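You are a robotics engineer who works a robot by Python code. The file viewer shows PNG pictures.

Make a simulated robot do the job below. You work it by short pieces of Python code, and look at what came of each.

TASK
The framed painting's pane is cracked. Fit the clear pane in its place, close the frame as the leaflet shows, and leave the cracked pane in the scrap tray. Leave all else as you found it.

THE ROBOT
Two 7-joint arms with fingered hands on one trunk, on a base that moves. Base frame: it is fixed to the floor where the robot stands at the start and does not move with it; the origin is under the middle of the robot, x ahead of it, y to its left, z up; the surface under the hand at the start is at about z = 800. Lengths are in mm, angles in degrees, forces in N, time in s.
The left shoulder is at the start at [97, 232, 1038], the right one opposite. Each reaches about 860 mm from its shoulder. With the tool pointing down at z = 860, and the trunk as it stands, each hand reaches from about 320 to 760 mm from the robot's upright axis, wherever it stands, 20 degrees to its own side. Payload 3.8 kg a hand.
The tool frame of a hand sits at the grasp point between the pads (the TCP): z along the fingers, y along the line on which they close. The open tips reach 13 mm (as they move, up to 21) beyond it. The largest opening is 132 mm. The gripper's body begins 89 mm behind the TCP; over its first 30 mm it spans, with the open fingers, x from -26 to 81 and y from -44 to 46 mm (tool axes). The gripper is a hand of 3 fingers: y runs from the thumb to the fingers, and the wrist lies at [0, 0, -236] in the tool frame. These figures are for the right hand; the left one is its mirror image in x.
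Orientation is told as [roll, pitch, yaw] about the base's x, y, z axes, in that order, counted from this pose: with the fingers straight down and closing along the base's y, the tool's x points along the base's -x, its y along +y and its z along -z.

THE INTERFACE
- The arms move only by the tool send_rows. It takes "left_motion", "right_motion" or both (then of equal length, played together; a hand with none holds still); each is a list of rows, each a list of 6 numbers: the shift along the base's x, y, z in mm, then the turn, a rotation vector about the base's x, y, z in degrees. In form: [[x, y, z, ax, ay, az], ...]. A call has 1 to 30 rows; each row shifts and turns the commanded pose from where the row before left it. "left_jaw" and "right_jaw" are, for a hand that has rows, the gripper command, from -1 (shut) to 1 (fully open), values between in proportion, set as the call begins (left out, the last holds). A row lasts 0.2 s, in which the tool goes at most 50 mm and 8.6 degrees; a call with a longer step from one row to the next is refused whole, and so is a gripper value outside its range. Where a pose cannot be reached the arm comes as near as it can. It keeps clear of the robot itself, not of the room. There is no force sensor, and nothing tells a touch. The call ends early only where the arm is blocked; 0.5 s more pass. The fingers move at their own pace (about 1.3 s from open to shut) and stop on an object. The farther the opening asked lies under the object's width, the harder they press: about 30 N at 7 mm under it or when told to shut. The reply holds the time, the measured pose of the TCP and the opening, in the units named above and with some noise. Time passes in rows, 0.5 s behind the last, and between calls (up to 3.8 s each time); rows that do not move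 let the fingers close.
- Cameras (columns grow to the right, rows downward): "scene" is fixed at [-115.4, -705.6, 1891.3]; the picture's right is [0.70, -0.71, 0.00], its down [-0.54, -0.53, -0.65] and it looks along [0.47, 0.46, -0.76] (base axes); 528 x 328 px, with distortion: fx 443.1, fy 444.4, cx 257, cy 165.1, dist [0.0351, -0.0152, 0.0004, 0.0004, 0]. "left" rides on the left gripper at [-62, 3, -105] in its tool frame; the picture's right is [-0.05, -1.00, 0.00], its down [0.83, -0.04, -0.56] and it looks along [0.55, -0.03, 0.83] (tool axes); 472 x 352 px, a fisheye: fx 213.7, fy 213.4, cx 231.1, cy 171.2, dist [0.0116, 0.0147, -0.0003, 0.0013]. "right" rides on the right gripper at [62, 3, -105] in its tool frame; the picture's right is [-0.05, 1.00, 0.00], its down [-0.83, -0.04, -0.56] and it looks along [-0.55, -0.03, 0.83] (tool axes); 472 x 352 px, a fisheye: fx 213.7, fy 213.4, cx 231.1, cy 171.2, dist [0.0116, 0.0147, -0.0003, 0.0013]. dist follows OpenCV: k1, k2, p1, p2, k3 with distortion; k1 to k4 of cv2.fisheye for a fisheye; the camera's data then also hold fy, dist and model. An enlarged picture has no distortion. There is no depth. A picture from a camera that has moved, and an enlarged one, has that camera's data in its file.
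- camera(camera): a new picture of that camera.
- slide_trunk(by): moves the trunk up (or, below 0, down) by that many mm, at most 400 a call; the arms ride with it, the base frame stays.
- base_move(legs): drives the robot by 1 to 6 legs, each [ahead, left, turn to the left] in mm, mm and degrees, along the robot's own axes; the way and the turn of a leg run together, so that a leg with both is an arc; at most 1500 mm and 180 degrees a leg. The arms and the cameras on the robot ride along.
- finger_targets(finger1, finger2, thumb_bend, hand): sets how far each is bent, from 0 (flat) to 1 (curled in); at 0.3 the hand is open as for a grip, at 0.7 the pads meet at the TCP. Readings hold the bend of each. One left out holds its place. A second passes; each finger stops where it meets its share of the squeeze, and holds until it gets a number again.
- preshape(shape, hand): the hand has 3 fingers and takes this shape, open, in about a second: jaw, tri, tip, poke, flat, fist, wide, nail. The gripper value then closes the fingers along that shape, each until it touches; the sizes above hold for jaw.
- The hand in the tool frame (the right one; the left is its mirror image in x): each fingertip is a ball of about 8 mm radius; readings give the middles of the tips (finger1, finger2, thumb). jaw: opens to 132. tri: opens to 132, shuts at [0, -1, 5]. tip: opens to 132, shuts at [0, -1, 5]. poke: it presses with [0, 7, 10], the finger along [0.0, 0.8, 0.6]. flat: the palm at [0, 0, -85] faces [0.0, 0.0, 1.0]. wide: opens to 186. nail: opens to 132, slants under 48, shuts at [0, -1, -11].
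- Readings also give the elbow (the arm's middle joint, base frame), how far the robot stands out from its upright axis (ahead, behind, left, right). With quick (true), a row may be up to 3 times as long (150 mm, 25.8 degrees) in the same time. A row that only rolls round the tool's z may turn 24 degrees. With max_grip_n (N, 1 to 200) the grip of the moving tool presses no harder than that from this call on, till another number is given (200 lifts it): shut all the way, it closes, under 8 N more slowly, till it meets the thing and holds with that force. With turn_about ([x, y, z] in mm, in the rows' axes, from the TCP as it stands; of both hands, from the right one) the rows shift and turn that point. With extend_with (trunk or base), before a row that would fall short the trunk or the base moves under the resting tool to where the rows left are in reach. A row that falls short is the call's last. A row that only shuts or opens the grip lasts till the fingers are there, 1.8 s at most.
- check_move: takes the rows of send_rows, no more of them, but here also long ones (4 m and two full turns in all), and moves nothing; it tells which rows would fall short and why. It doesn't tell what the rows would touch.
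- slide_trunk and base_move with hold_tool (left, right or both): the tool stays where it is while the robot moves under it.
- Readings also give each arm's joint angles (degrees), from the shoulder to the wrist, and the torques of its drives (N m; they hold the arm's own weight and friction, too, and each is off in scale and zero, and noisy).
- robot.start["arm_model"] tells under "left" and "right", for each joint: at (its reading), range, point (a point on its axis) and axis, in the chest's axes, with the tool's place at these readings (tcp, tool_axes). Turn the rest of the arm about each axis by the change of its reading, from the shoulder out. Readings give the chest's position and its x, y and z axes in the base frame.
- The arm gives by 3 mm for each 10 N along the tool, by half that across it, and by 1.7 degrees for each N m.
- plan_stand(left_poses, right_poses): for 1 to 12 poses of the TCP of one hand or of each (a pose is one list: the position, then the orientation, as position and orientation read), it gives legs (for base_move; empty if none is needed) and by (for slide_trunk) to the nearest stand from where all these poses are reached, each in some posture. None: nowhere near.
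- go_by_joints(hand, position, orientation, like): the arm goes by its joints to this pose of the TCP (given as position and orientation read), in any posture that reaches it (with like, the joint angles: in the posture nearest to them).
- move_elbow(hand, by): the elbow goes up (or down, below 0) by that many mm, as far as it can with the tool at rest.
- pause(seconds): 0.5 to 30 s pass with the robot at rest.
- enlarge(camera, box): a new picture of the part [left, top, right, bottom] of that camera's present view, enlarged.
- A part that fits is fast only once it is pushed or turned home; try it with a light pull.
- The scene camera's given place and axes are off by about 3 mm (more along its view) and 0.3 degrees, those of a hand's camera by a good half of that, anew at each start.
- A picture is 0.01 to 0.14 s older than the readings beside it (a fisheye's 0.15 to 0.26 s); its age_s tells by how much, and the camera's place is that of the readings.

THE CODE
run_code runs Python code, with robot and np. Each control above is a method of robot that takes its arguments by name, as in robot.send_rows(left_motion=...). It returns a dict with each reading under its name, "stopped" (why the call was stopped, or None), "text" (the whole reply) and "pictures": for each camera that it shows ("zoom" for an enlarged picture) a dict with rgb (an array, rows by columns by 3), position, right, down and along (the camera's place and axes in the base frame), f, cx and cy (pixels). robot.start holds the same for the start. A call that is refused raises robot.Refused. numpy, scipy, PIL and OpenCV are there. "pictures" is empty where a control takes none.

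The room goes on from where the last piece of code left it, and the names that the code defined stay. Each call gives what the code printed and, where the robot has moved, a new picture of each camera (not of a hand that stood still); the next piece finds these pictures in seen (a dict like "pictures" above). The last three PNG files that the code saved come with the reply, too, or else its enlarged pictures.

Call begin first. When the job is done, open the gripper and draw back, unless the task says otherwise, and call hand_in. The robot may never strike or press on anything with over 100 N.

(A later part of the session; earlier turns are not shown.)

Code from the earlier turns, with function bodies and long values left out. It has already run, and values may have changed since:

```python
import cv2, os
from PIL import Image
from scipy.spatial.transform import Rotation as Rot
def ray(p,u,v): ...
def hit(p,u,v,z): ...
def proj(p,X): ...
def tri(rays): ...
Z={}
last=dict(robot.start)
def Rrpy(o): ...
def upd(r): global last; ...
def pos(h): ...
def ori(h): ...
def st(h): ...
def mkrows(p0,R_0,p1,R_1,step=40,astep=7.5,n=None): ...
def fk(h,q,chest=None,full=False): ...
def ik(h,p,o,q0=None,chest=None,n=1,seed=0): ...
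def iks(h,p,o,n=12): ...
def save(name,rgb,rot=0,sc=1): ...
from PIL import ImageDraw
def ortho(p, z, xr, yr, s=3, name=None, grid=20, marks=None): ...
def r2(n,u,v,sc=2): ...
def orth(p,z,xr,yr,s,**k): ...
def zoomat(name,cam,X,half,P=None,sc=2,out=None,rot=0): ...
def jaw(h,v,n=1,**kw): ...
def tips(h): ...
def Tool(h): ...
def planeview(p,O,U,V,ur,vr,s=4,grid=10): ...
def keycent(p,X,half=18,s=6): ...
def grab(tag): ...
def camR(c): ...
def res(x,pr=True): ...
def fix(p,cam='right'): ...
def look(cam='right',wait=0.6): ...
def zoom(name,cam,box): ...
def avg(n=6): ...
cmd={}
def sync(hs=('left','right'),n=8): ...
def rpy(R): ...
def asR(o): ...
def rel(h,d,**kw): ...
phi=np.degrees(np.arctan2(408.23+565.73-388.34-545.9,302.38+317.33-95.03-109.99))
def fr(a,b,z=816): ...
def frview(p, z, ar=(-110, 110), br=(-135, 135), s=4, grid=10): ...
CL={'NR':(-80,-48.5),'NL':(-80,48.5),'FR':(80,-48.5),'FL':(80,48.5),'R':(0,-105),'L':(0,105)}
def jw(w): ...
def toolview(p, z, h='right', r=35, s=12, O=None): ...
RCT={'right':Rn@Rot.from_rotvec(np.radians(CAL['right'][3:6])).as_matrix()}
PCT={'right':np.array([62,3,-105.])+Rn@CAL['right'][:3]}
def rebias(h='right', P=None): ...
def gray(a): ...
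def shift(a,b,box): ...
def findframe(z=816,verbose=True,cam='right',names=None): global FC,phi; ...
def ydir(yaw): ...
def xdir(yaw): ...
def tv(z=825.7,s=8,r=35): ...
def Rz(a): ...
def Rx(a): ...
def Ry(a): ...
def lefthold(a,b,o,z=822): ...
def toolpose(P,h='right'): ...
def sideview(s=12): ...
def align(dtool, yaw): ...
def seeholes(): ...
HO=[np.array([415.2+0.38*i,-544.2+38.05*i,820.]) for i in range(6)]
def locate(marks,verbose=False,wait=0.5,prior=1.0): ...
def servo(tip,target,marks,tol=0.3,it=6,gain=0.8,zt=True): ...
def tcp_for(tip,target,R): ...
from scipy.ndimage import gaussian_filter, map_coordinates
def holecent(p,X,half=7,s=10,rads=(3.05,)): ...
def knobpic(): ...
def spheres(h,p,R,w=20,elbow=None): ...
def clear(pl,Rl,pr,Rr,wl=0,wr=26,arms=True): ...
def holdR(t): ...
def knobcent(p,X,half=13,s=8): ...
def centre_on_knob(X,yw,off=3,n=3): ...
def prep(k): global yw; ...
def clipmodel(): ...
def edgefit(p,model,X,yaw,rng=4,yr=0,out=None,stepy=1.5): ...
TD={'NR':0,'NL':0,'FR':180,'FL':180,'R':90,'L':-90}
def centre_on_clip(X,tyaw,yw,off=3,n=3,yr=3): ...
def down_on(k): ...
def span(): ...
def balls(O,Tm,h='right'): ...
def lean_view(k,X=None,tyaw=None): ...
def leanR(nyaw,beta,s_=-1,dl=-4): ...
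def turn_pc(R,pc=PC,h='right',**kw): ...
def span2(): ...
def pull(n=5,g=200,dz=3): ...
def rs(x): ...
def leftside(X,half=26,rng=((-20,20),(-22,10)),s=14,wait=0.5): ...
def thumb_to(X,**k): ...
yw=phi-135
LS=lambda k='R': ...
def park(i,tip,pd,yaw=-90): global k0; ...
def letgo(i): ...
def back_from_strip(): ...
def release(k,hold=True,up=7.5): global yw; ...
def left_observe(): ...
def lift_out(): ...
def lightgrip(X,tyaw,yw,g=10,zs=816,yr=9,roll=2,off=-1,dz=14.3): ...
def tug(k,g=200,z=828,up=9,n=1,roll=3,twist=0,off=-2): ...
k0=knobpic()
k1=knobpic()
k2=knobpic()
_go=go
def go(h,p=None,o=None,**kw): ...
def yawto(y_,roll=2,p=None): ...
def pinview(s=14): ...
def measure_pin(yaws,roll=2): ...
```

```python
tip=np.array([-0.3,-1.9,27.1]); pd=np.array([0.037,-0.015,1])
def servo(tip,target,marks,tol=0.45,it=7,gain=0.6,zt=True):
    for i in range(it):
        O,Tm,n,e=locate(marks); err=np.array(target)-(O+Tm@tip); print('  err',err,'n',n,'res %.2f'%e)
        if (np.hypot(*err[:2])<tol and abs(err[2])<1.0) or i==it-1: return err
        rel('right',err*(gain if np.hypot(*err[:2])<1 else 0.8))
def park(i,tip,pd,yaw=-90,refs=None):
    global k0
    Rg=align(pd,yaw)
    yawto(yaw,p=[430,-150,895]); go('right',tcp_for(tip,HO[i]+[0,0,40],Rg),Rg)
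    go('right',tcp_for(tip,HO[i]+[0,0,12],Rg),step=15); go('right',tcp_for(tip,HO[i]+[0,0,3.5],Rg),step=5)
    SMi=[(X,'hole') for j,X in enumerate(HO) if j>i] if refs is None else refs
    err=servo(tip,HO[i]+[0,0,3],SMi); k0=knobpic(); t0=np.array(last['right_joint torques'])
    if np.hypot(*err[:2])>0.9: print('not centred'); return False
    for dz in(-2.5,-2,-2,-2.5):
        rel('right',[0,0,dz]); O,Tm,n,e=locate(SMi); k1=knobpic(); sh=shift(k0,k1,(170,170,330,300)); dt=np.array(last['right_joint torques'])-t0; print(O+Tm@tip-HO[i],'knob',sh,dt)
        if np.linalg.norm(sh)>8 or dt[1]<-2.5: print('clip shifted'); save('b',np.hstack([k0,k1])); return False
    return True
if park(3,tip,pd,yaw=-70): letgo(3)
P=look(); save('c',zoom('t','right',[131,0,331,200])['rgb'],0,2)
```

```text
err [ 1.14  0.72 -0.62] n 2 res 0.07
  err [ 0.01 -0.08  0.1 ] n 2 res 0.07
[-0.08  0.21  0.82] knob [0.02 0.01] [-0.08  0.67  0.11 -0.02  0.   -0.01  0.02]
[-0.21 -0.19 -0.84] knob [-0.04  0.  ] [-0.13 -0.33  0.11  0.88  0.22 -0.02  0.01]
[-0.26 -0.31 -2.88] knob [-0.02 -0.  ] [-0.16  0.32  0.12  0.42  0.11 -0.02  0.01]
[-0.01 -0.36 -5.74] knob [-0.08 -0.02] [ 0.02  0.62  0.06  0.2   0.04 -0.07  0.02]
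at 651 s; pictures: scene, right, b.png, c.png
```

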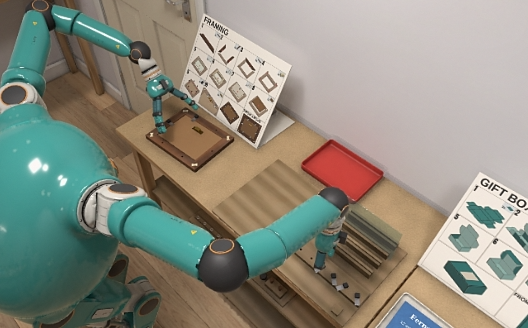

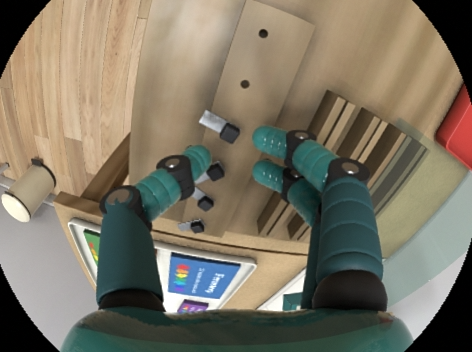

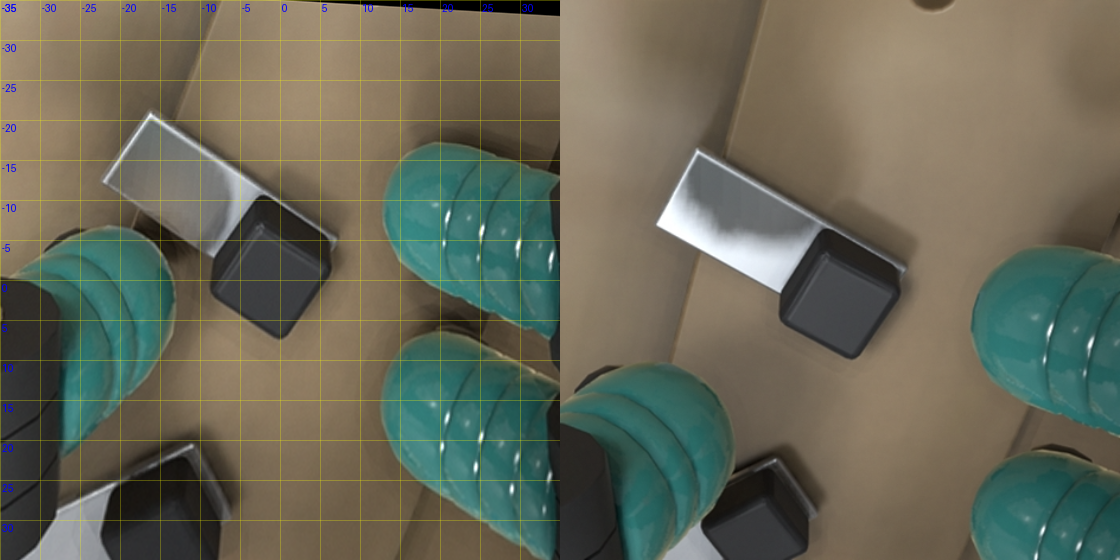

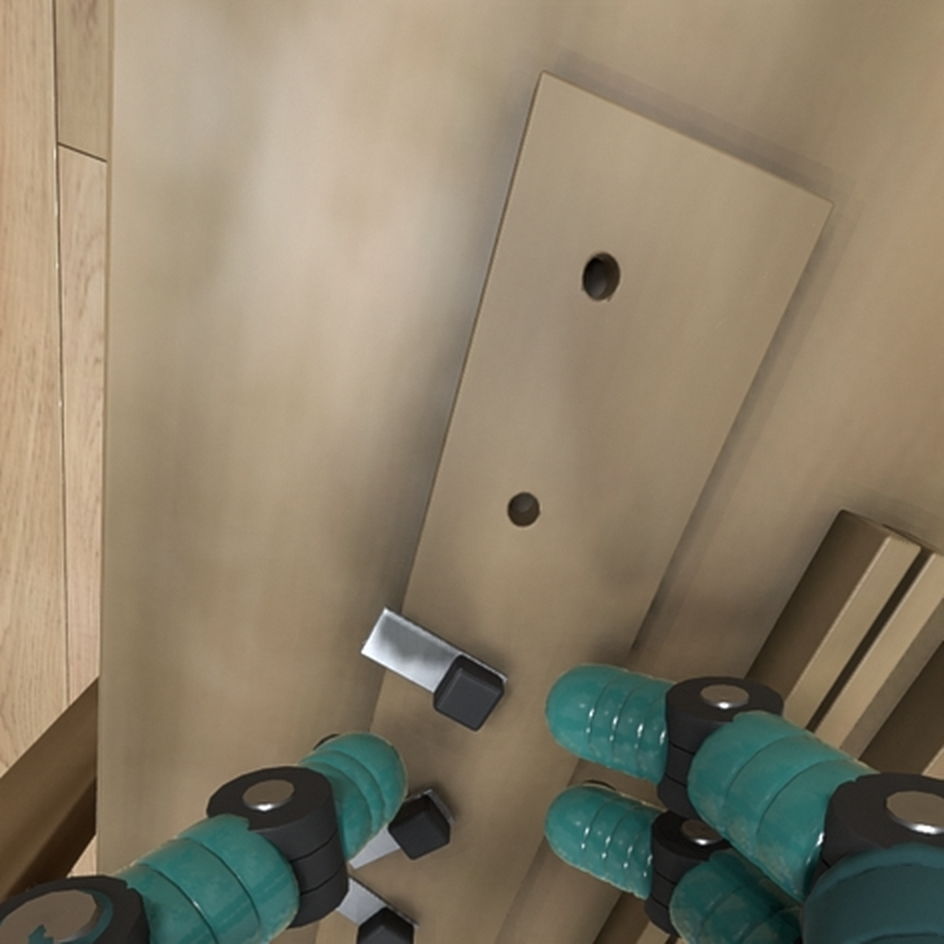

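```python
zc=Z['t']; O,Tm,n,e=locate([(HO[4],'hole'),(HO[5],'hole')],wait=0); dC=O+Tm@PCT['right']-np.array(zc['position'])
c1=hit(dict(zc,position=zc['position']+dC),542/2,71/2,820); c2=hit(dict(zc,position=zc['position']+dC),832/2,204/2,820); print(n,dC,c1,c2)
def cornermodel(d1,d2,L=12):
    pts=[];tan=[]
    for d in(d1,d2):
        for t in np.linspace(1.5,L,12): pts.append(np.array(d,float)*t); tan.append(np.array(d,float))
    return np.array(pts),np.array(tan)
def locate(marks,verbose=False,wait=0.5,prior=1.0):
    P=look('right',wait); Tm=camR(P)@RCT['right'].T; C=np.array(P['position']); rays=[]
    for X,kind in marks:
        u,v=proj(P,X)[0]
        if not(30<u<442 and 22<v<295): continue
        hb=22 if kind in('hole','fhole') else int(min(45,u,472-u,v))
        a=zoom('t','right',[u-hb,v-hb,u+hb,v+hb])
        if kind=='hole': c,d=holecent(a,X); ok=d>0
        elif kind=='fhole': c,d=holecent(a,X,rads=(2.72,)); ok=d>0
        elif kind=='key': c,d=keycent(a,X,half=17); ok=c is not None and 140<d<162
        else: c,_,d=edgefit(a,kind[0],X,kind[1],rng=3.5); ok=d>0.12
        if verbose: print(kind if isinstance(kind,str) else 'edge',X,None if c is None else c-X,round(d,2))
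        if ok and np.linalg.norm(c-X)<4.5: rays.append((X,(c-C)/np.linalg.norm(c-C),np.linalg.norm(c-C)))
    A=np.eye(3)/prior**2; b=A@C
    for X,d,L in rays:
        M=(np.eye(3)-np.outer(d,d))/(0.15*L/130)**2; A=A+M; b=b+M@X
    Cn=np.linalg.solve(A,b); e=[float(np.linalg.norm(np.cross(X-Cn,d))) for X,d,L in rays]
    return Cn-Tm@PCT['right'],Tm,len(rays),(max(e) if e else 0)
EXTRA=[(c1,(cornermodel((1,0,0),(0,-1,0)),-0.57)),(c2,(cornermodel((-1,0,0),(0,-1,0)),-0.57))]
locate(EXTRA+[(HO[4],'hole'),(HO[5],'hole')],True,wait=0)
back_from_strip(); jaw('left',-1); go('left',[430,380,900],[-20,0,phi])
go('right',[400,170,900],[0,0,5],jaw=1); findframe(); go('right',[450,0,900],[0,0,-40])
go('left',[400,300,890],Rz(-45)@Ry(-15)); go('left',fr(-15,10,880),holdR('B'),check=True)
print(clear(fr(-15,10,826),holdR('B'),fr(*CL['FL'],831),Rz(phi-45)))
```

```text
2 [0.53 0.23 0.43] [ 399.58 -334.16  820.  ] [ 448.67 -334.83  820.  ]
edge [ 448.67 -334.83  820.  ] [-0.5  -0.25  0.  ] 0.24
hole [ 416.72 -392.    820.  ] [-0.6 -0.1  0. ] 6.1
hole [ 417.1  -353.95  820.  ] [-0.6 -0.3  0. ] 6.1
NR [410.69  90.61 816.  ] 148
NL [396.09 299.11 816.  ] 146
FR [569.1  101.67 816.  ] 149
FL [554.5  310.05 816.  ] 151
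frame [482.59 200.36] 3.99 n 4 scale 1.0037
every row is in reach
(35, 15, 2, 0, 13, 0, 33)
at 668 s; pictures: scene, right, left, 1301_zoom.png, 1302_zoom.png, 1303_zoom.png
```

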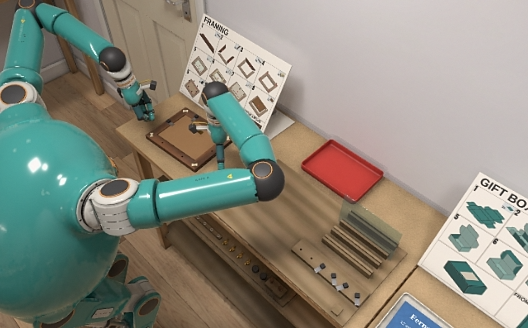

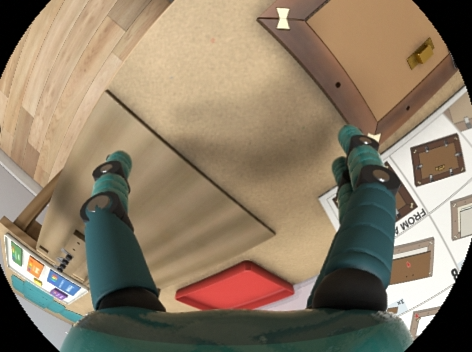

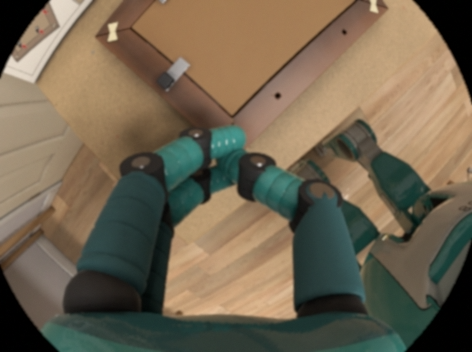

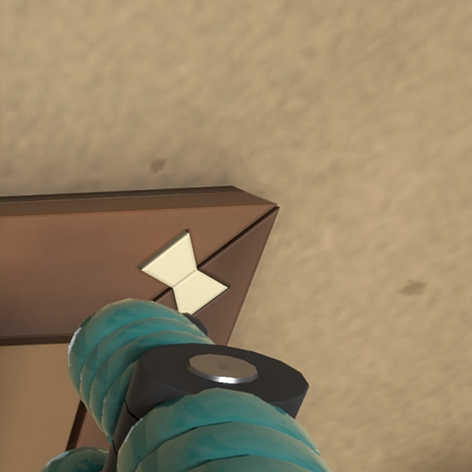

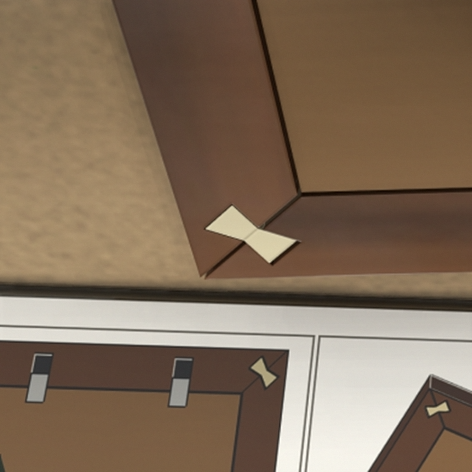

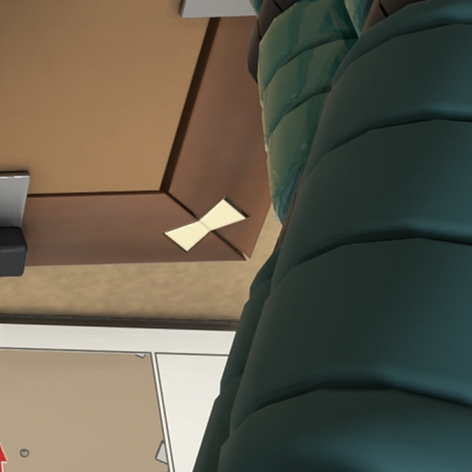

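```python
go('left',[380,420,900],[-20,0,phi])
KM={'NR':(-79.1,-104.1),'NL':(-79.1,104.1),'FR':(79.1,-104.1),'FL':(79.1,104.1)}
def corners(tag,ks=('FL','FR','NL','NR')):
    out={}
    for k in ('NR','FR','FL','NL'):
        if k not in ks: continue
        m=KM[k]
        if k[0]=='N': go('right',fr(m[0]+50,m[1],865),[0,0,phi])
        else: go('right',fr(m[0]+10,m[1],865),[0,0,phi])
        P=look(); a=zoomat('t','right',fr(*m),32,P); out[k]=frview(a,816,(m[0]-20,m[0]+20),(m[1]-20,m[1]+20),s=12,grid=0)
    return out
C0=corners('a'); save('a',np.vstack([np.hstack([C0['FL'],C0['FR']]),np.hstack([C0['NL'],C0['NR']])]))
```

```text
at 678 s; pictures: scene, right, left, a.png
```

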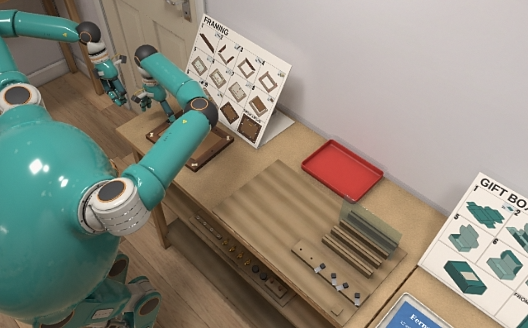

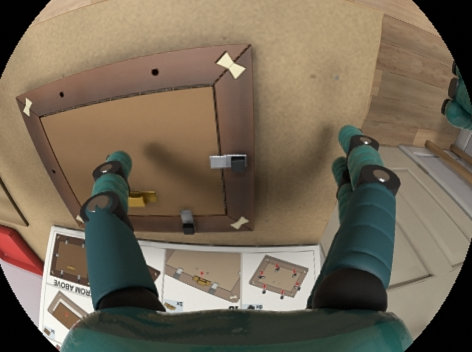

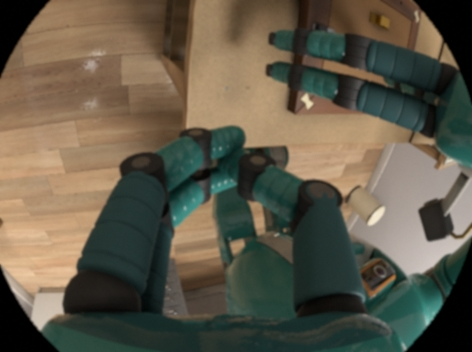

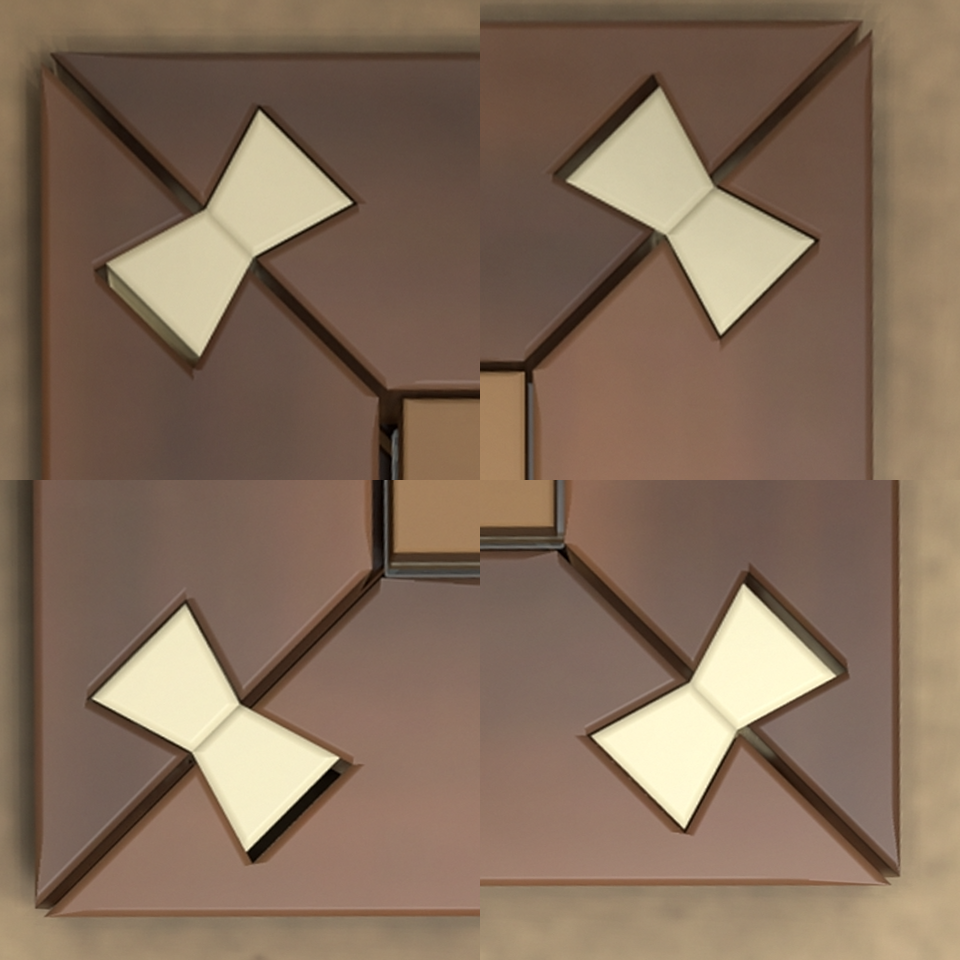

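```python
go('right',[450,100,900],[0,0,-20]); go('right',[450,0,900],[0,0,-40])
print(clear(fr(0,0,826),holdR('B'),fr(*CL['FL'],831),Rz(phi-45)),clear(fr(-20,10,826),holdR('B'),fr(*CL['L'],831),Rz(phi-45)))
go('left',[400,300,890],Rz(-45)@Ry(-15)); go('left',fr(-5,0,880),holdR('B')); look('left'); cmd['left']=[pos('left'),Rrpy(ori('left'))]
lefthold(-3,0,holdR('B'),z=816); look(); print(pos('left'),last['left_joint torques']); st('left')
path=[fr(60,-130,900),fr(85,-50,900),fr(85,48,890)]
for p in path: print(clear(pos('left'),cmd['left'][1],p,Rz(phi-45),wr=30))
```

```text
(21, 16, 2, 0, 17, 0, 32) (18, 19, 18, 0, 12, 0, 34)
!! off by [-1.   -0.45 10.2 ]
[478.5 199.7 826.1] [4.57, -0.44, 0.02, -0.31, 1.27, -2.59, -0.1]
left [478.5 199.7 826.1] [ 36.   -0.3 -85.8] w 0.0 J [126.6, 44.9, -102.7, 128.1, -125.7, 80.7, -56.6] elb [396.5, 450.4, 1150.4]
(79, 4, 8, 0, 16, 0, 30)
(69, 12, 0, 0, 16, 0, 29)
(46, 16, 1, 0, 16, 0, 26)
at 689 s; pictures: scene, right, left
```

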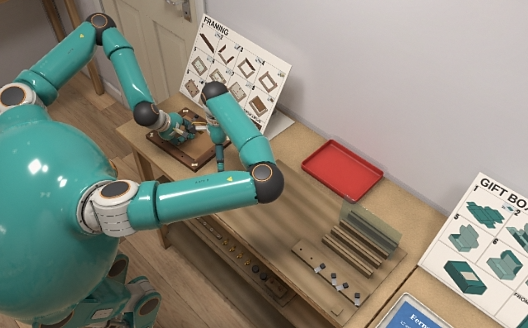

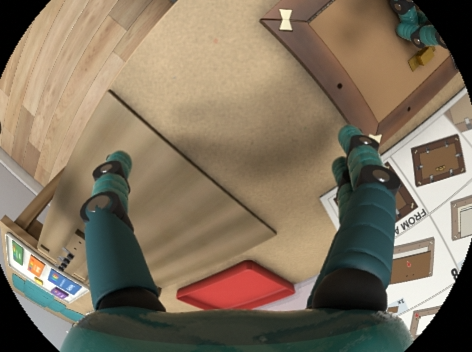

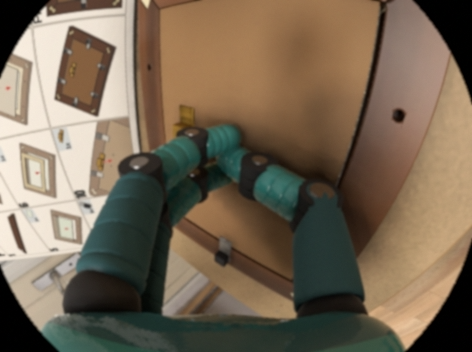

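```python
def nailpull(k):
    """full grip, quick lift so that the nails bite, then small steps till the load falls off"""
    Rg=Rz(yw)@Rx(3); off=-2
    go('right',fr(*CL[k],839)-off*ydir(yw),Rg,step=10); jaw('right',jw(24))
    if not centre_on_clip(fr(*CL[k]),phi+TD[k],yw,off=off,yr=9): return
    t0=np.array(last['right_joint torques']); dt=lambda: np.array(last['right_joint torques'])-t0
    rel('right',[0,0,828-cmd['right'][0][2]],step=4); print('down',pos('right'),dt())
    jaw('right',-1,max_grip_n=200); print('shut',pos('right'),dt(),last['right_fingertips'],'span %.1f'%span())
    rel('right',[0,0,9],n=1); print('pull',pos('right'),dt(),last['right_fingertips'],'span %.1f'%span()); ims=[]
    for i in range(4):
        rel('right',[0,0,1.5]); print(cmd['right'][0][2].round(1),pos('right'),dt(),last['right_fingertips'],'span %.1f'%span()); ims.append(knobpic()[::2,::2])
    look(); save('a',np.vstack([np.hstack(ims),cv2.resize(tv(cmd['right'][0][2]-10),(944,944))]))
yw=phi-45; jaw('right',jw(30))
for p in path: go('right',p,Rz(yw))
go('right',fr(80,48.5,860)); nailpull('FL')
```

```text
clip [559.02 255.31 816.  ] 182.5 score 0.39 err [0.36 1.62 0.  ] z 840.4
  clip [559.77 256.06 816.  ] 184.0 score 0.39 err [0.05 0.33 0.  ] z 838.9
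down [561.2 257.3 830.8] [-2.09 -1.01 -0.9  -1.14 -0.27  0.24 -0.08]
shut [560.8 257.9 830.1] [-0.88 -0.71 -0.24 -0.02 -0.22  0.94  0.03] [[11.6, 2.9, 5.7], [-12.3, 3.7, 2.4], [-0.2, -13.8, 2.9]] span 17.1
pull [562.  256.8 838.9] [ 0.18  0.01  0.13  0.04  0.03 -0.05 -0.03] [[11.4, 0.1, 3.9], [-11.4, 1.6, 3.4], [0.1, -9.3, 0.7]] span 10.2
838.5 [562.2 257.4 839.2] [ 0.18 -0.9   0.13 -0.5   0.03 -0.1  -0.03] [[11.4, 0.1, 3.9], [-11.4, 1.6, 3.4], [0.1, -9.3, 0.7]] span 10.2
840.0 [560.6 256.8 839.2] [ 0.15 -0.39  0.13 -0.34  0.03 -0.08 -0.03] [[11.4, 0.1, 3.9], [-11.4, 1.6, 3.4], [0.1, -9.3, 0.7]] span 10.2
841.5 [562.1 257.5 841.3] [ 0.38  0.09  0.32 -0.04  0.03 -0.12  0.  ] [[11.4, 0.1, 3.9], [-11.4, 1.6, 3.4], [0.1, -9.3, 0.7]] span 10.2
843.0 [562.1 257.1 843.5] [ 0.19 -0.51  0.08  0.04  0.01 -0.08  0.04] [[11.4, 0.1, 3.9], [-11.4, 1.6, 3.4], [0.1, -9.3, 0.7]] span 10.2
at 705 s; pictures: scene, right, b.png, a.png
```

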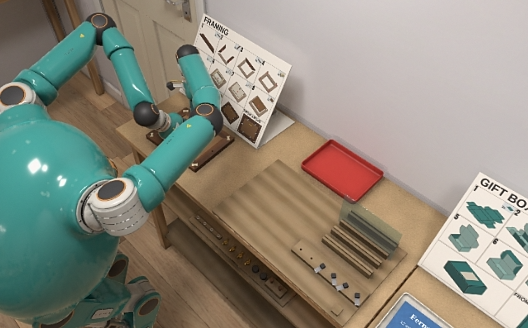

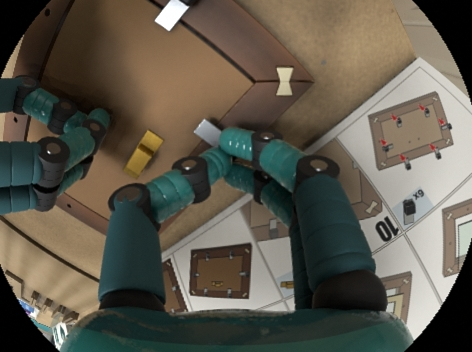

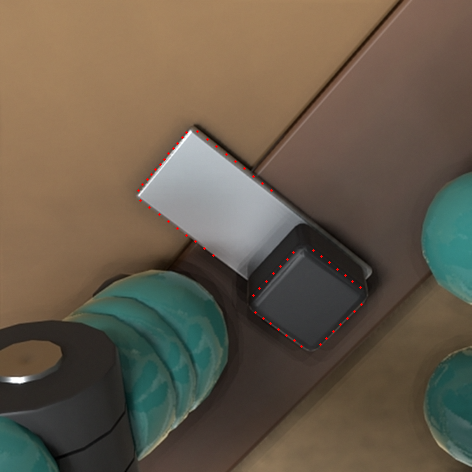

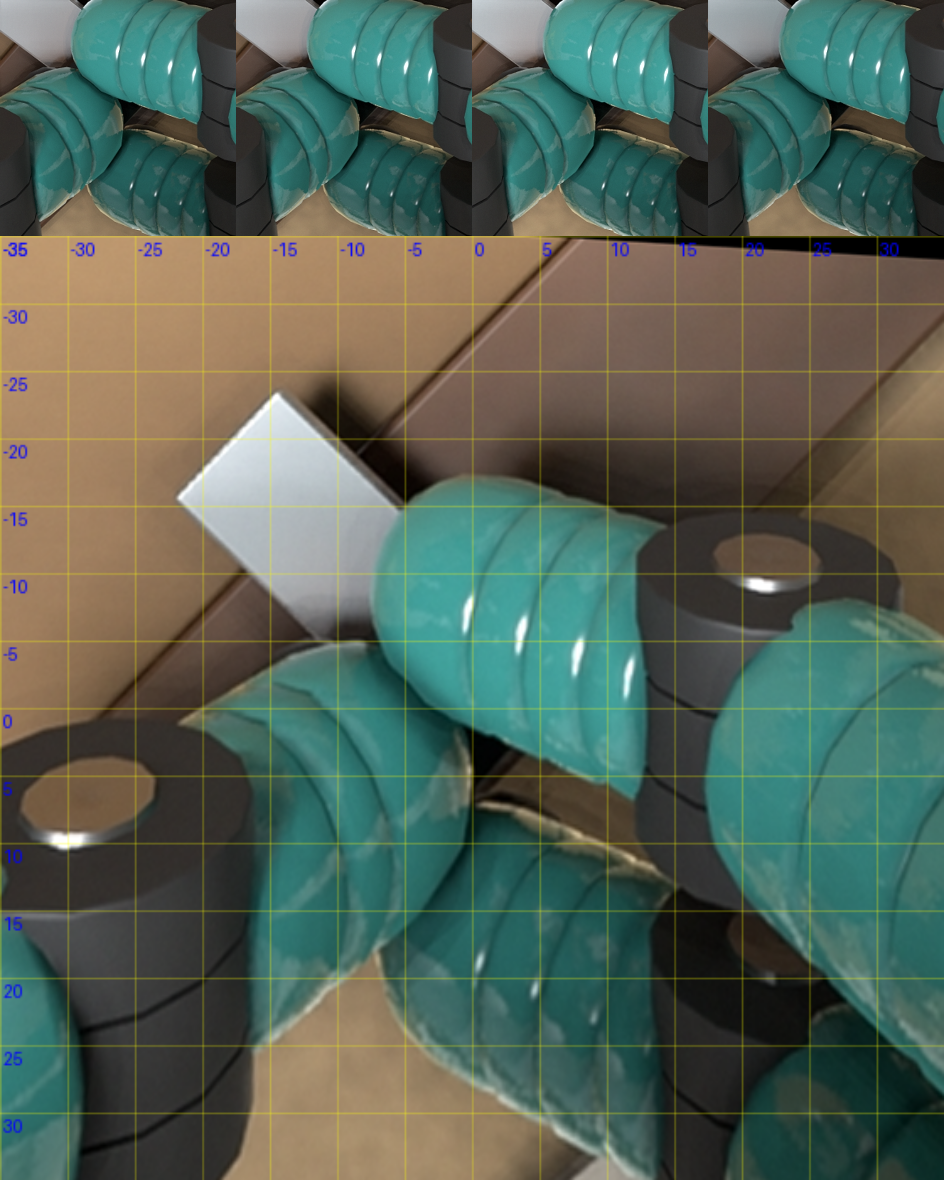

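```python
kprev=k0.copy()
rel('right',[0,0,6],step=2); rel('right',[0,0,40],step=12); kk=knobpic(); save('c',np.hstack([kprev,kk]))
for p in path[::-1][1:]: go('right',p,step=30)
rel('left',[0,0,25],step=6)
if park(4,tip,pd,yaw=-70,refs=[(HO[5],'hole')]+EXTRA): letgo(4)
```

```text
err [ 1.01  0.39 -1.  ] n 3 res 0.13
  err [-0.15  0.48 -0.26] n 3 res 0.18
  err [ 0.52 -0.2  -0.03] n 3 res 0.19
  err [ 0.45 -0.21 -0.05] n 3 res 0.19
  err [ 0.46 -0.28 -0.14] n 3 res 0.17
  err [-0.97 -0.18 -0.16] n 3 res 0.09
  err [-0.99 -0.2  -0.07] n 3 res 0.11
not centred
at 723 s; pictures: scene, right, left, c.png
```

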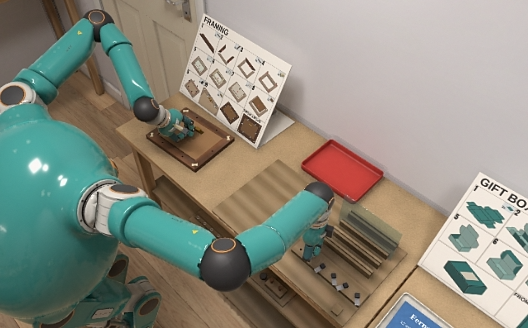

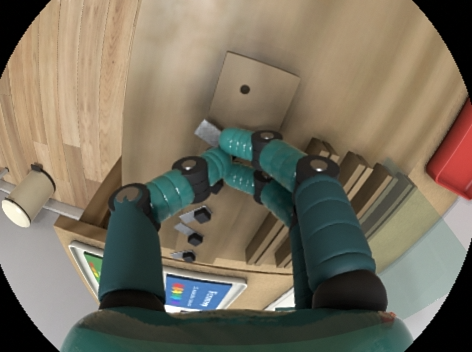

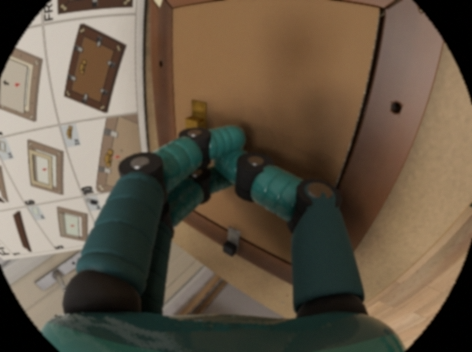

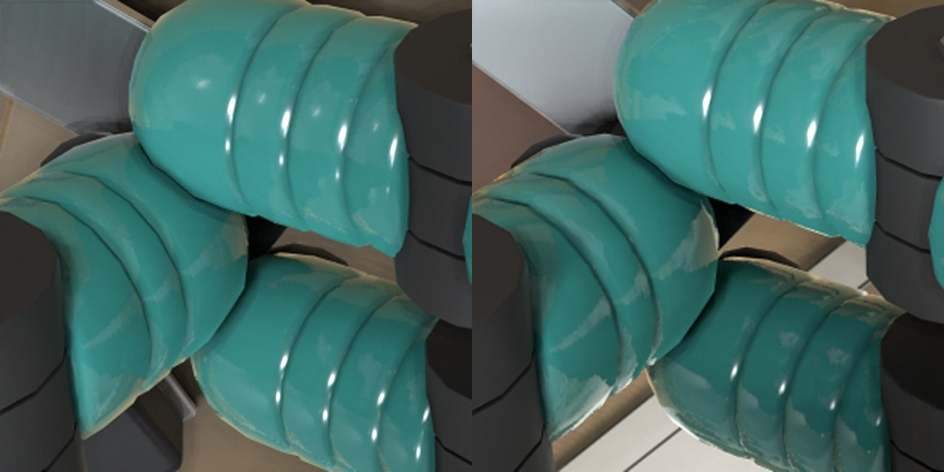

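```python
def rows(h,R_,**kw):
    R_=[list(map(float,r))+[0.]*(6-len(r)) for r in R_]
    r=upd(robot.send_rows(**{h+'_motion':R_},**kw))
    if r.get('stopped'): cmd[h]=[pos(h),Rrpy(ori(h))]; raise RuntimeError(r['stopped'])
    for x in R_: cmd[h][0]=cmd[h][0]+x[:3]; cmd[h][1]=Rot.from_rotvec(x[3:],degrees=True).as_matrix()@cmd[h][1]
    return r
def servo(tip,target,marks,tol=0.45,it=8,gain=0.7):
    for i in range(it):
        O,Tm,n,e=locate(marks); err=np.array(target)-(O+Tm@tip); print('  err',err,'n',n,'res %.2f'%e)
        if (np.hypot(*err[:2])<tol and abs(err[2])<1.2) or i==it-1: return err
        rows('right',[err*gain+[0,0,5],[0,0,0],[0,0,-2.5],[0,0,-2.5]])
def insert(X,tip,marks,steps=(-2.5,-2,-2,-2.5),tol=0.45,lim=0.9):
    global k0
    err=servo(tip,X+[0,0,3],marks,tol=tol); k0=knobpic(); t0=np.array(last['right_joint torques'])
    if np.hypot(*err[:2])>lim: print('not centred'); return False
    for dz in steps:
        rel('right',[0,0,dz]); O,Tm,n,e=locate(marks); k1=knobpic(); sh=shift(k0,k1,(170,170,330,300)); dt=np.array(last['right_joint torques'])-t0; print(O+Tm@tip-X,'knob',sh,dt)
        if np.linalg.norm(sh)>8 or dt[1]<-2.5 or dt[0]<-2.2: print('blocked or shifted'); save('b',np.hstack([k0,k1])); return False
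    return True
if insert(HO[4],tip,[(HO[5],'hole')]+EXTRA): letgo(4)
```

```text
err [-0.98 -0.2  -0.07] n 3 res 0.11
  err [-0.05  0.86  0.16] n 3 res 0.13
  err [0.63 0.08 0.06] n 3 res 0.14
  err [-0.72 -0.23  0.29] n 3 res 0.08
  err [ 0.47 -0.15  0.79] n 3 res 0.18
  err [-0.1   0.25 -1.04] n 3 res 0.11
[ 0.21 -0.31  1.49] knob [-0.   -0.01] [-0.21 -0.38  0.05  0.04  0.02  0.02  0.02]
[ 0.35 -0.28 -0.3 ] knob [ 0.   -0.01] [-0.23 -0.25 -0.12  0.17  0.04 -0.07  0.01]
[ 0.41 -0.29 -2.55] knob [ 0.   -0.01] [-0.28 -0.23 -0.04  0.07  0.04 -0.12  0.  ]
[ 0.35 -0.35 -4.94] knob [-0.01 -0.02] [-0.09 -0.4   0.01 -0.01  0.02 -0.02  0.  ]
at 739 s; pictures: scene, right, b.png
```

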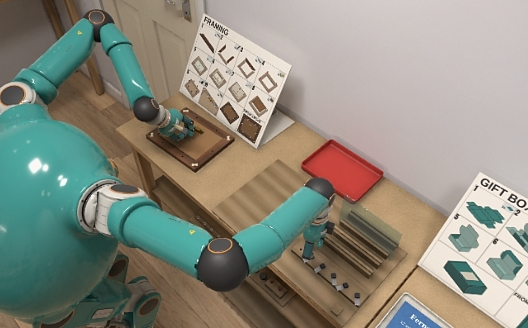

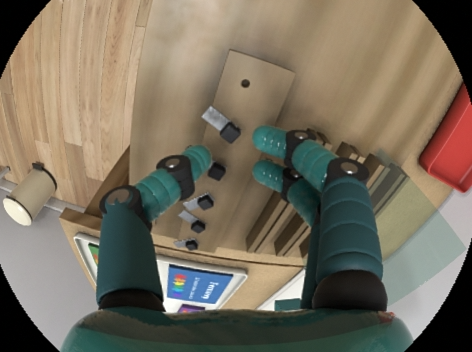

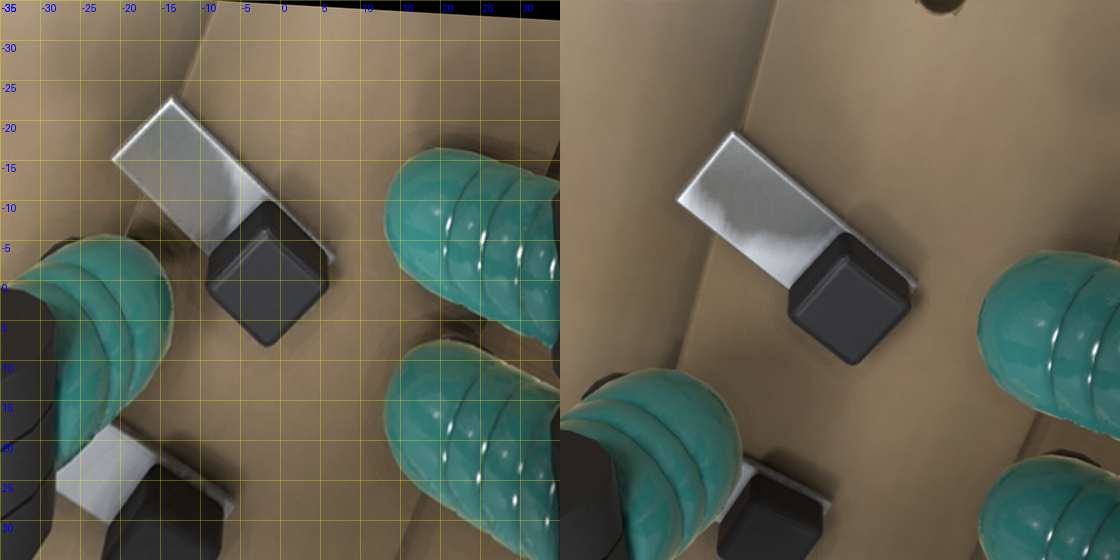

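```python
for psi in(45,-45):
    for a,b in[(-20,10),(-20,-5),(0,0),(-35,0)]: print(psi,a,b,clear(fr(a,b,826),holdR('B'),fr(*CL['L'],831),Rz(phi+psi)))
path=[fr(60,-130,900),fr(85,-50,900),fr(85,48,900),fr(60,115,890),fr(0,108,870)]
for p in path: print(clear(fr(-20,-5,826),holdR('B'),p,Rz(phi-45),wr=30))
```

```text
45 -20 10 (-2, 4, 8, 0, 12, 0, 34)
45 -20 -5 (10, 19, 18, 0, 15, 0, 34)
45 0 0 (-2, 4, 8, 0, 17, 0, 34)
45 -35 0 (15, 4, 8, 0, 12, 0, 34)
-45 -20 10 (18, 19, 18, 0, 12, 0, 34)
-45 -20 -5 (10, 19, 18, 0, 15, 0, 34)
-45 0 0 (4, 19, 18, 0, 17, 0, 34)
-45 -35 0 (19, 19, 18, 0, 12, 0, 34)
(86, 4, 8, 0, 15, 0, 31)
(80, 12, 0, 0, 15, 0, 30)
(65, 16, 1, 0, 15, 0, 27)
(41, 18, 20, 0, 15, 0, 26)
(11, 20, 7, 0, 15, 0, 31)
at 739 s; pictures: none, as the robot has not moved
```

```python
def realclear():
    A=spheres('left',pos('left'),Rrpy(ori('left')),last['left_width'],last['left_elbow']); B=spheres('right',pos('right'),Rrpy(ori('right')),last['right_width'],last['right_elbow'])
    return min((round(np.linalg.norm(a-b)-ra-rb),i,j) for i,(a,ra) in enumerate(A) for j,(b,rb) in enumerate(B))
back_from_strip(); lefthold(-30,8,holdR('B'),z=816)
yw=phi-45; jaw('right',jw(30)); go('right',[470,0,900],Rz(yw))
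for p in path: go('right',p,Rz(yw)); print(realclear())
nailpull('L'); print(realclear())
```

```text
!! off by [-2.01 -0.05 10.4 ]
(103, 4, 8)
(97, 12, 0)
(77, 16, 1)
(45, 18, 20)
(17, 20, 7)
  clip [476.78 305.85 816.  ] -87.5 score 0.35 err [1.61 2.21 0.  ] z 840.5
  clip [477.03 305.6  816.  ] -87.5 score 0.31 err [ 0.45 -0.48  0.  ] z 840.4
  clip [476.78 305.35 816.  ] -87.5 score 0.30 err [ 0.46 -0.45  0.  ] z 842.2
down [478.4 308.8 831.2] [-1.81 -1.11 -0.83 -0.54 -0.02  0.36 -0.01]
shut [477.4 308.4 829.8] [-0.57  0.34  0.18 -0.33 -0.33  1.28  0.09] [[11.6, 3.7, 2.8], [-11.8, 2.8, 3.1], [0.4, -14.8, 2.3]] span 18.1
pull [478.6 307.8 833.6] [ 2.15  1.61  1.83  0.43 -0.08  0.43  0.07] [[12.3, 1.5, 2.8], [-12.0, 1.9, 3.6], [0.1, -9.4, 0.0]] span 11.1
838.5 [477.7 308.3 839.2] [ 0.97  0.09  0.7  -0.93 -0.15  0.48 -0.04] [[12.1, 2.8, 3.0], [-12.0, 1.9, 3.6], [0.0, -7.7, -0.6]] span 10.1
840.0 [479.3 307.1 840.3] [ 1.3   1.19  0.94 -1.13 -0.29  0.81  0.  ] [[12.1, 2.4, 3.1], [-12.0, 1.9, 3.6], [0.0, -7.7, -0.6]] span 9.8
841.5 [478.8 308.6 841.9] [ 0.47  1.43  0.55 -0.21 -0.12  0.47  0.02] [[12.4, 3.4, 3.1], [-12.0, 1.9, 3.6], [0.0, -7.7, -0.6]] span 10.3
843.0 [477.3 308.7 843.6] [-0.56  0.94 -0.16  0.21  0.09 -0.03  0.03] [[12.4, 3.4, 3.1], [-12.0, 1.9, 3.6], [0.0, -7.7, -0.6]] span 10.3
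(20, 20, 7)
at 764 s; pictures: scene, right, left, b.png, a.png
```

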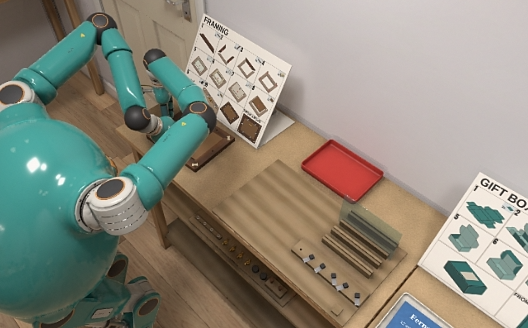

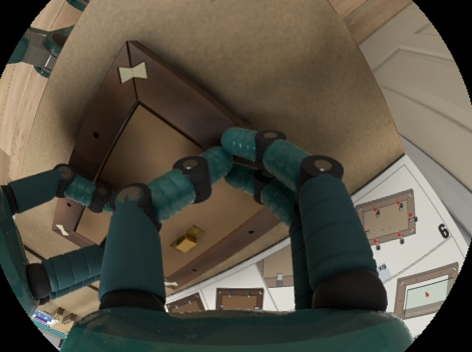

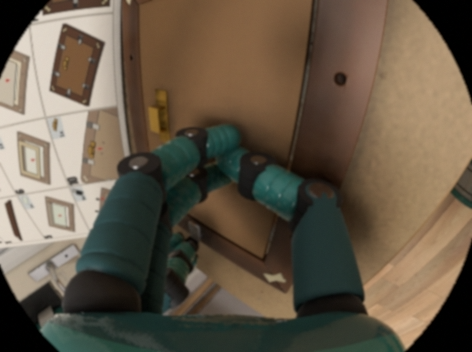

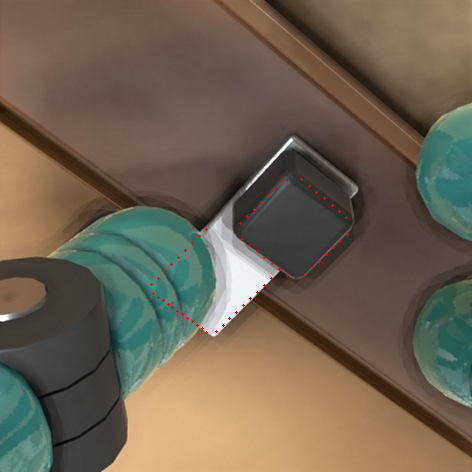

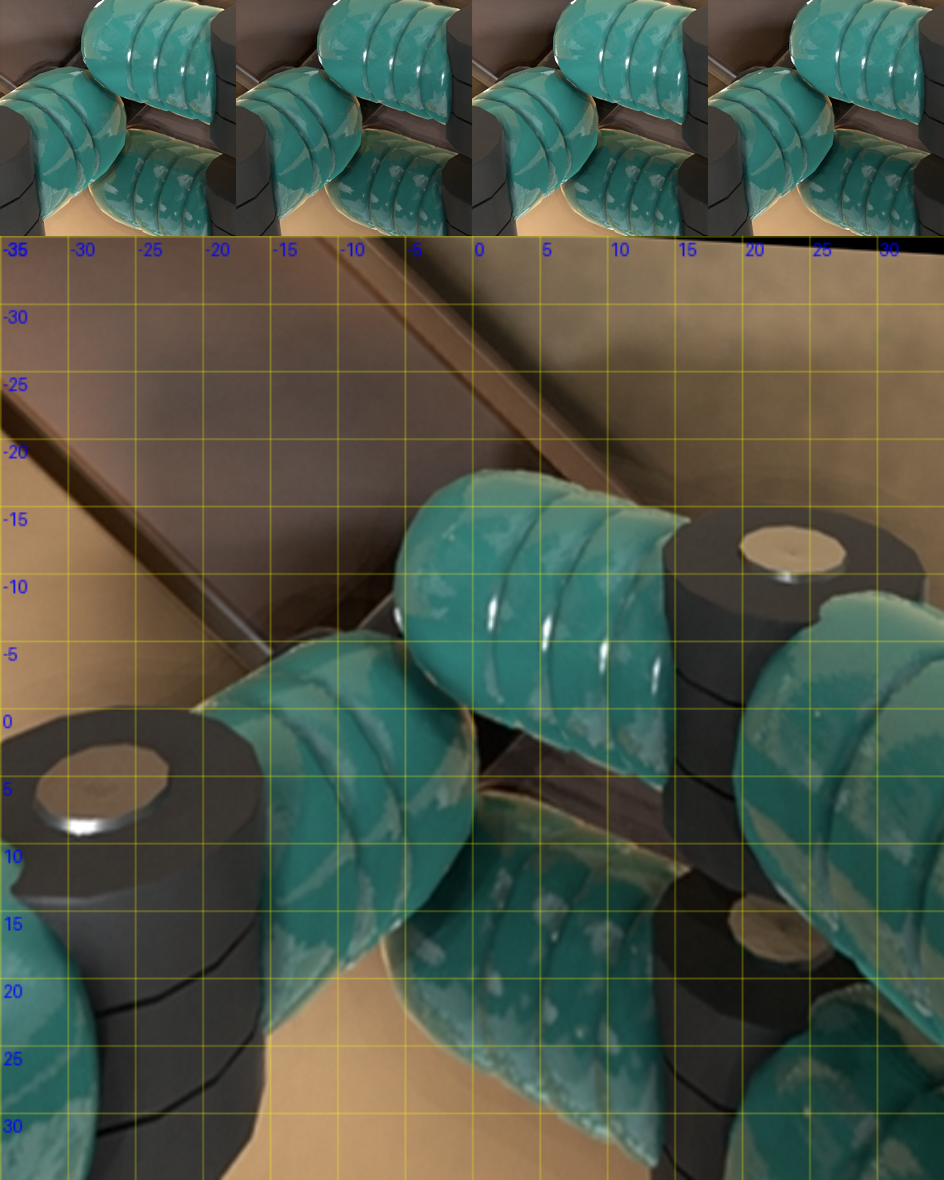

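```python
a=zoomat('t2','left',fr(0,100,826),28)
rel('right',[0,0,6],step=2); look(); b=zoomat('t2','left',fr(0,100,826),28); tips('right')
save('a',np.hstack([a['rgb'],b['rgb']]),180,1.4)
```

```text
right jaw w 5.6 bend [0.72, 0.73, 0.67] [[12.4, 3.4, 3.1], [-12.0, 1.9, 3.6], [0.0, -7.7, -0.6]]
at 765 s; pictures: scene, right, a.png
```

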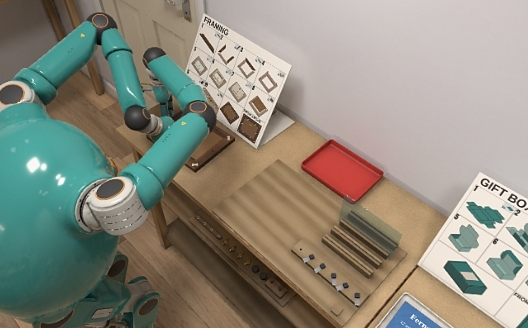

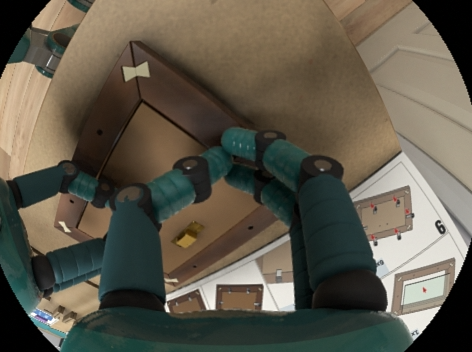

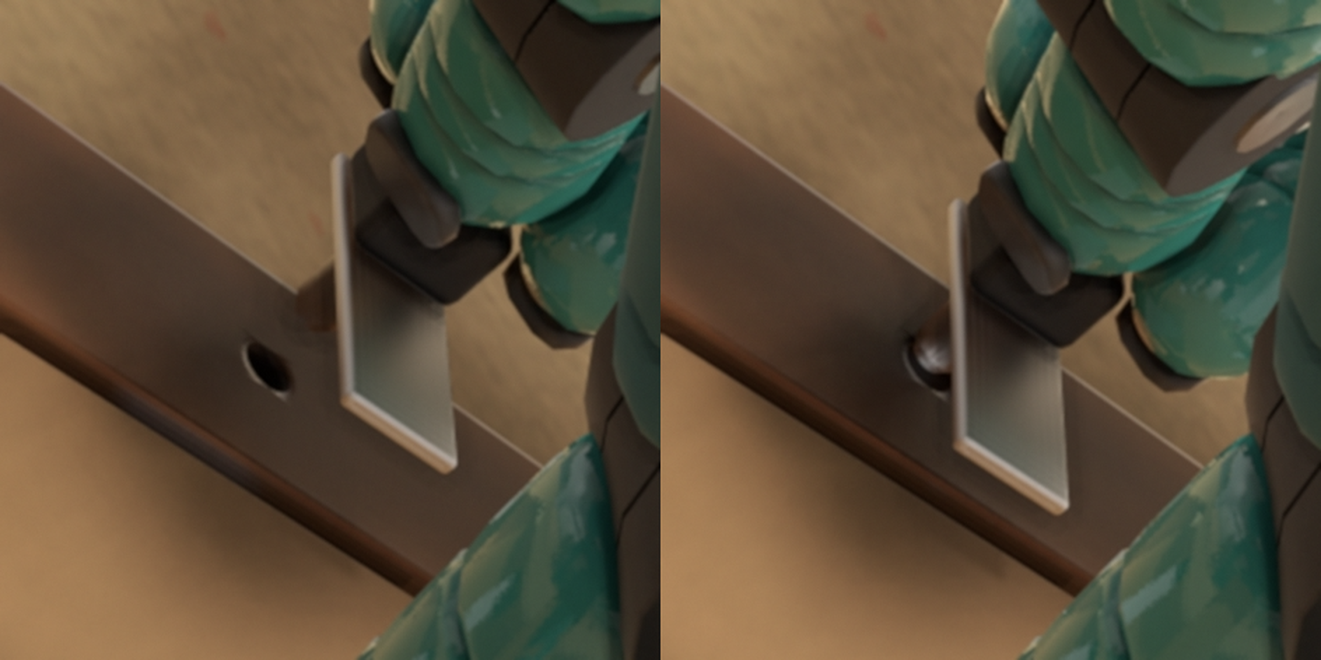

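```python
rel('right',[0,0,22],step=10)
for p in path[::-1][1:]: go('right',p,step=30)
go('right',[500,40,880])
rel('left',[0,0,30],step=8); rel('left',[0,30,30]); look('left'); cmd['left']=[pos('left'),Rrpy(ori('left'))]
go('left',[450,320,905],[0,0,0],jaw=1); go('left',[470,290,905],[0,20,45]); go('left',[475,240,880],[0,38,93.5])
go('right',[480,100,872]); tip,pd=measure_pin([-131,-41,49]); tips('right')
```

```text
-131 [ 0.5  28.25 -0.02]
-41 [ 0.8 28.   0. ]
49 [ 0.8  28.25  0.02]
tip [ 0.24 -0.93 27.53] dir [ 0.02 -0.02  1.  ] bias 0.65
right jaw w 5.6 bend [0.72, 0.73, 0.67] [[12.4, 3.4, 3.1], [-12.0, 1.9, 3.6], [0.0, -7.7, -0.6]]
at 794 s; pictures: scene, right, left, a.png
```

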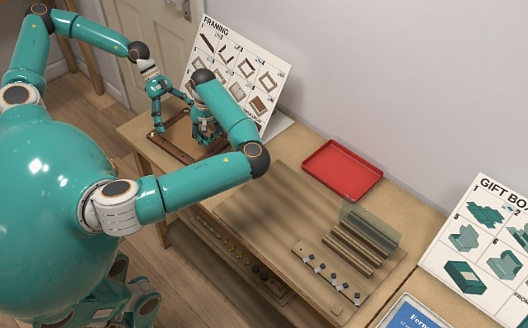

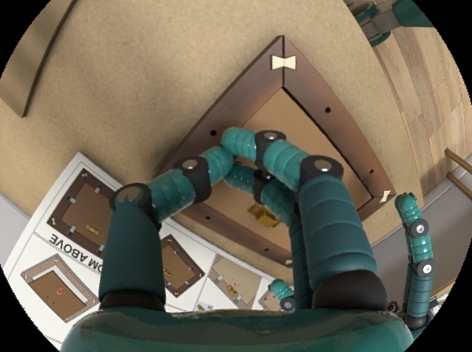

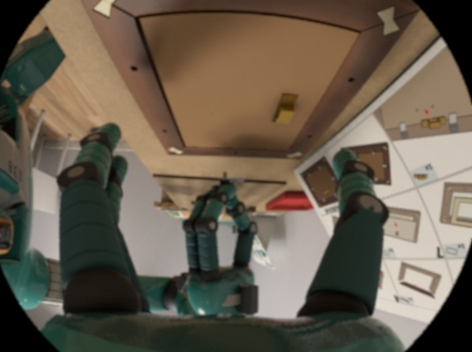

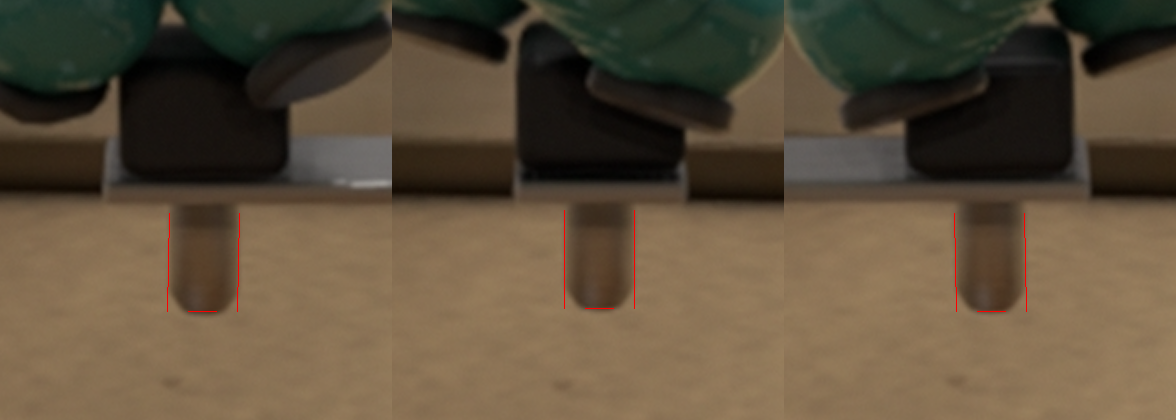

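```python
def park(i,tip,pd,yaw,refs):
    Rg=align(pd,yaw)
    yawto(yaw,p=[430,-150,895]); go('right',tcp_for(tip,HO[i]+[0,0,40],Rg),Rg)
    go('right',tcp_for(tip,HO[i]+[0,0,12],Rg),step=15); go('right',tcp_for(tip,HO[i]+[0,0,3.5],Rg),step=5)
    print(locate(refs,True)[2:])
    return insert(HO[i],tip,refs)
if park(5,tip,pd,-120,EXTRA): letgo(5)
```

```text
edge [ 399.58 -334.16  820.  ] [ 0.   -1.25  0.  ] 0.33
edge [ 448.67 -334.83  820.  ] [ 1.25 -1.25  0.  ] 0.51
(2, 0.19628255234489042)
  err [ 1.67  0.79 -0.5 ] n 2 res 0.16
  err [ 0.22 -0.55  0.17] n 2 res 0.24
  err [ 0.38 -0.78 -0.75] n 2 res 0.22
  err [-0.18  0.   -0.45] n 2 res 0.21
[-0.69 -0.84 -0.12] knob [-0.1   0.02] [ 0.11 -0.77  0.01 -0.11  0.01  0.02  0.  ]
[-0.67 -0.75 -1.57] knob [-0.1   0.03] [ 0.1  -0.55  0.06  0.19  0.08  0.07 -0.01]
[-0.21 -1.17 -3.67] knob [-0.39  0.29] [ 0.22 -2.64  0.09  1.38  0.42  0.35 -0.01]
blocked or shifted
at 812 s; pictures: scene, right, b.png
```

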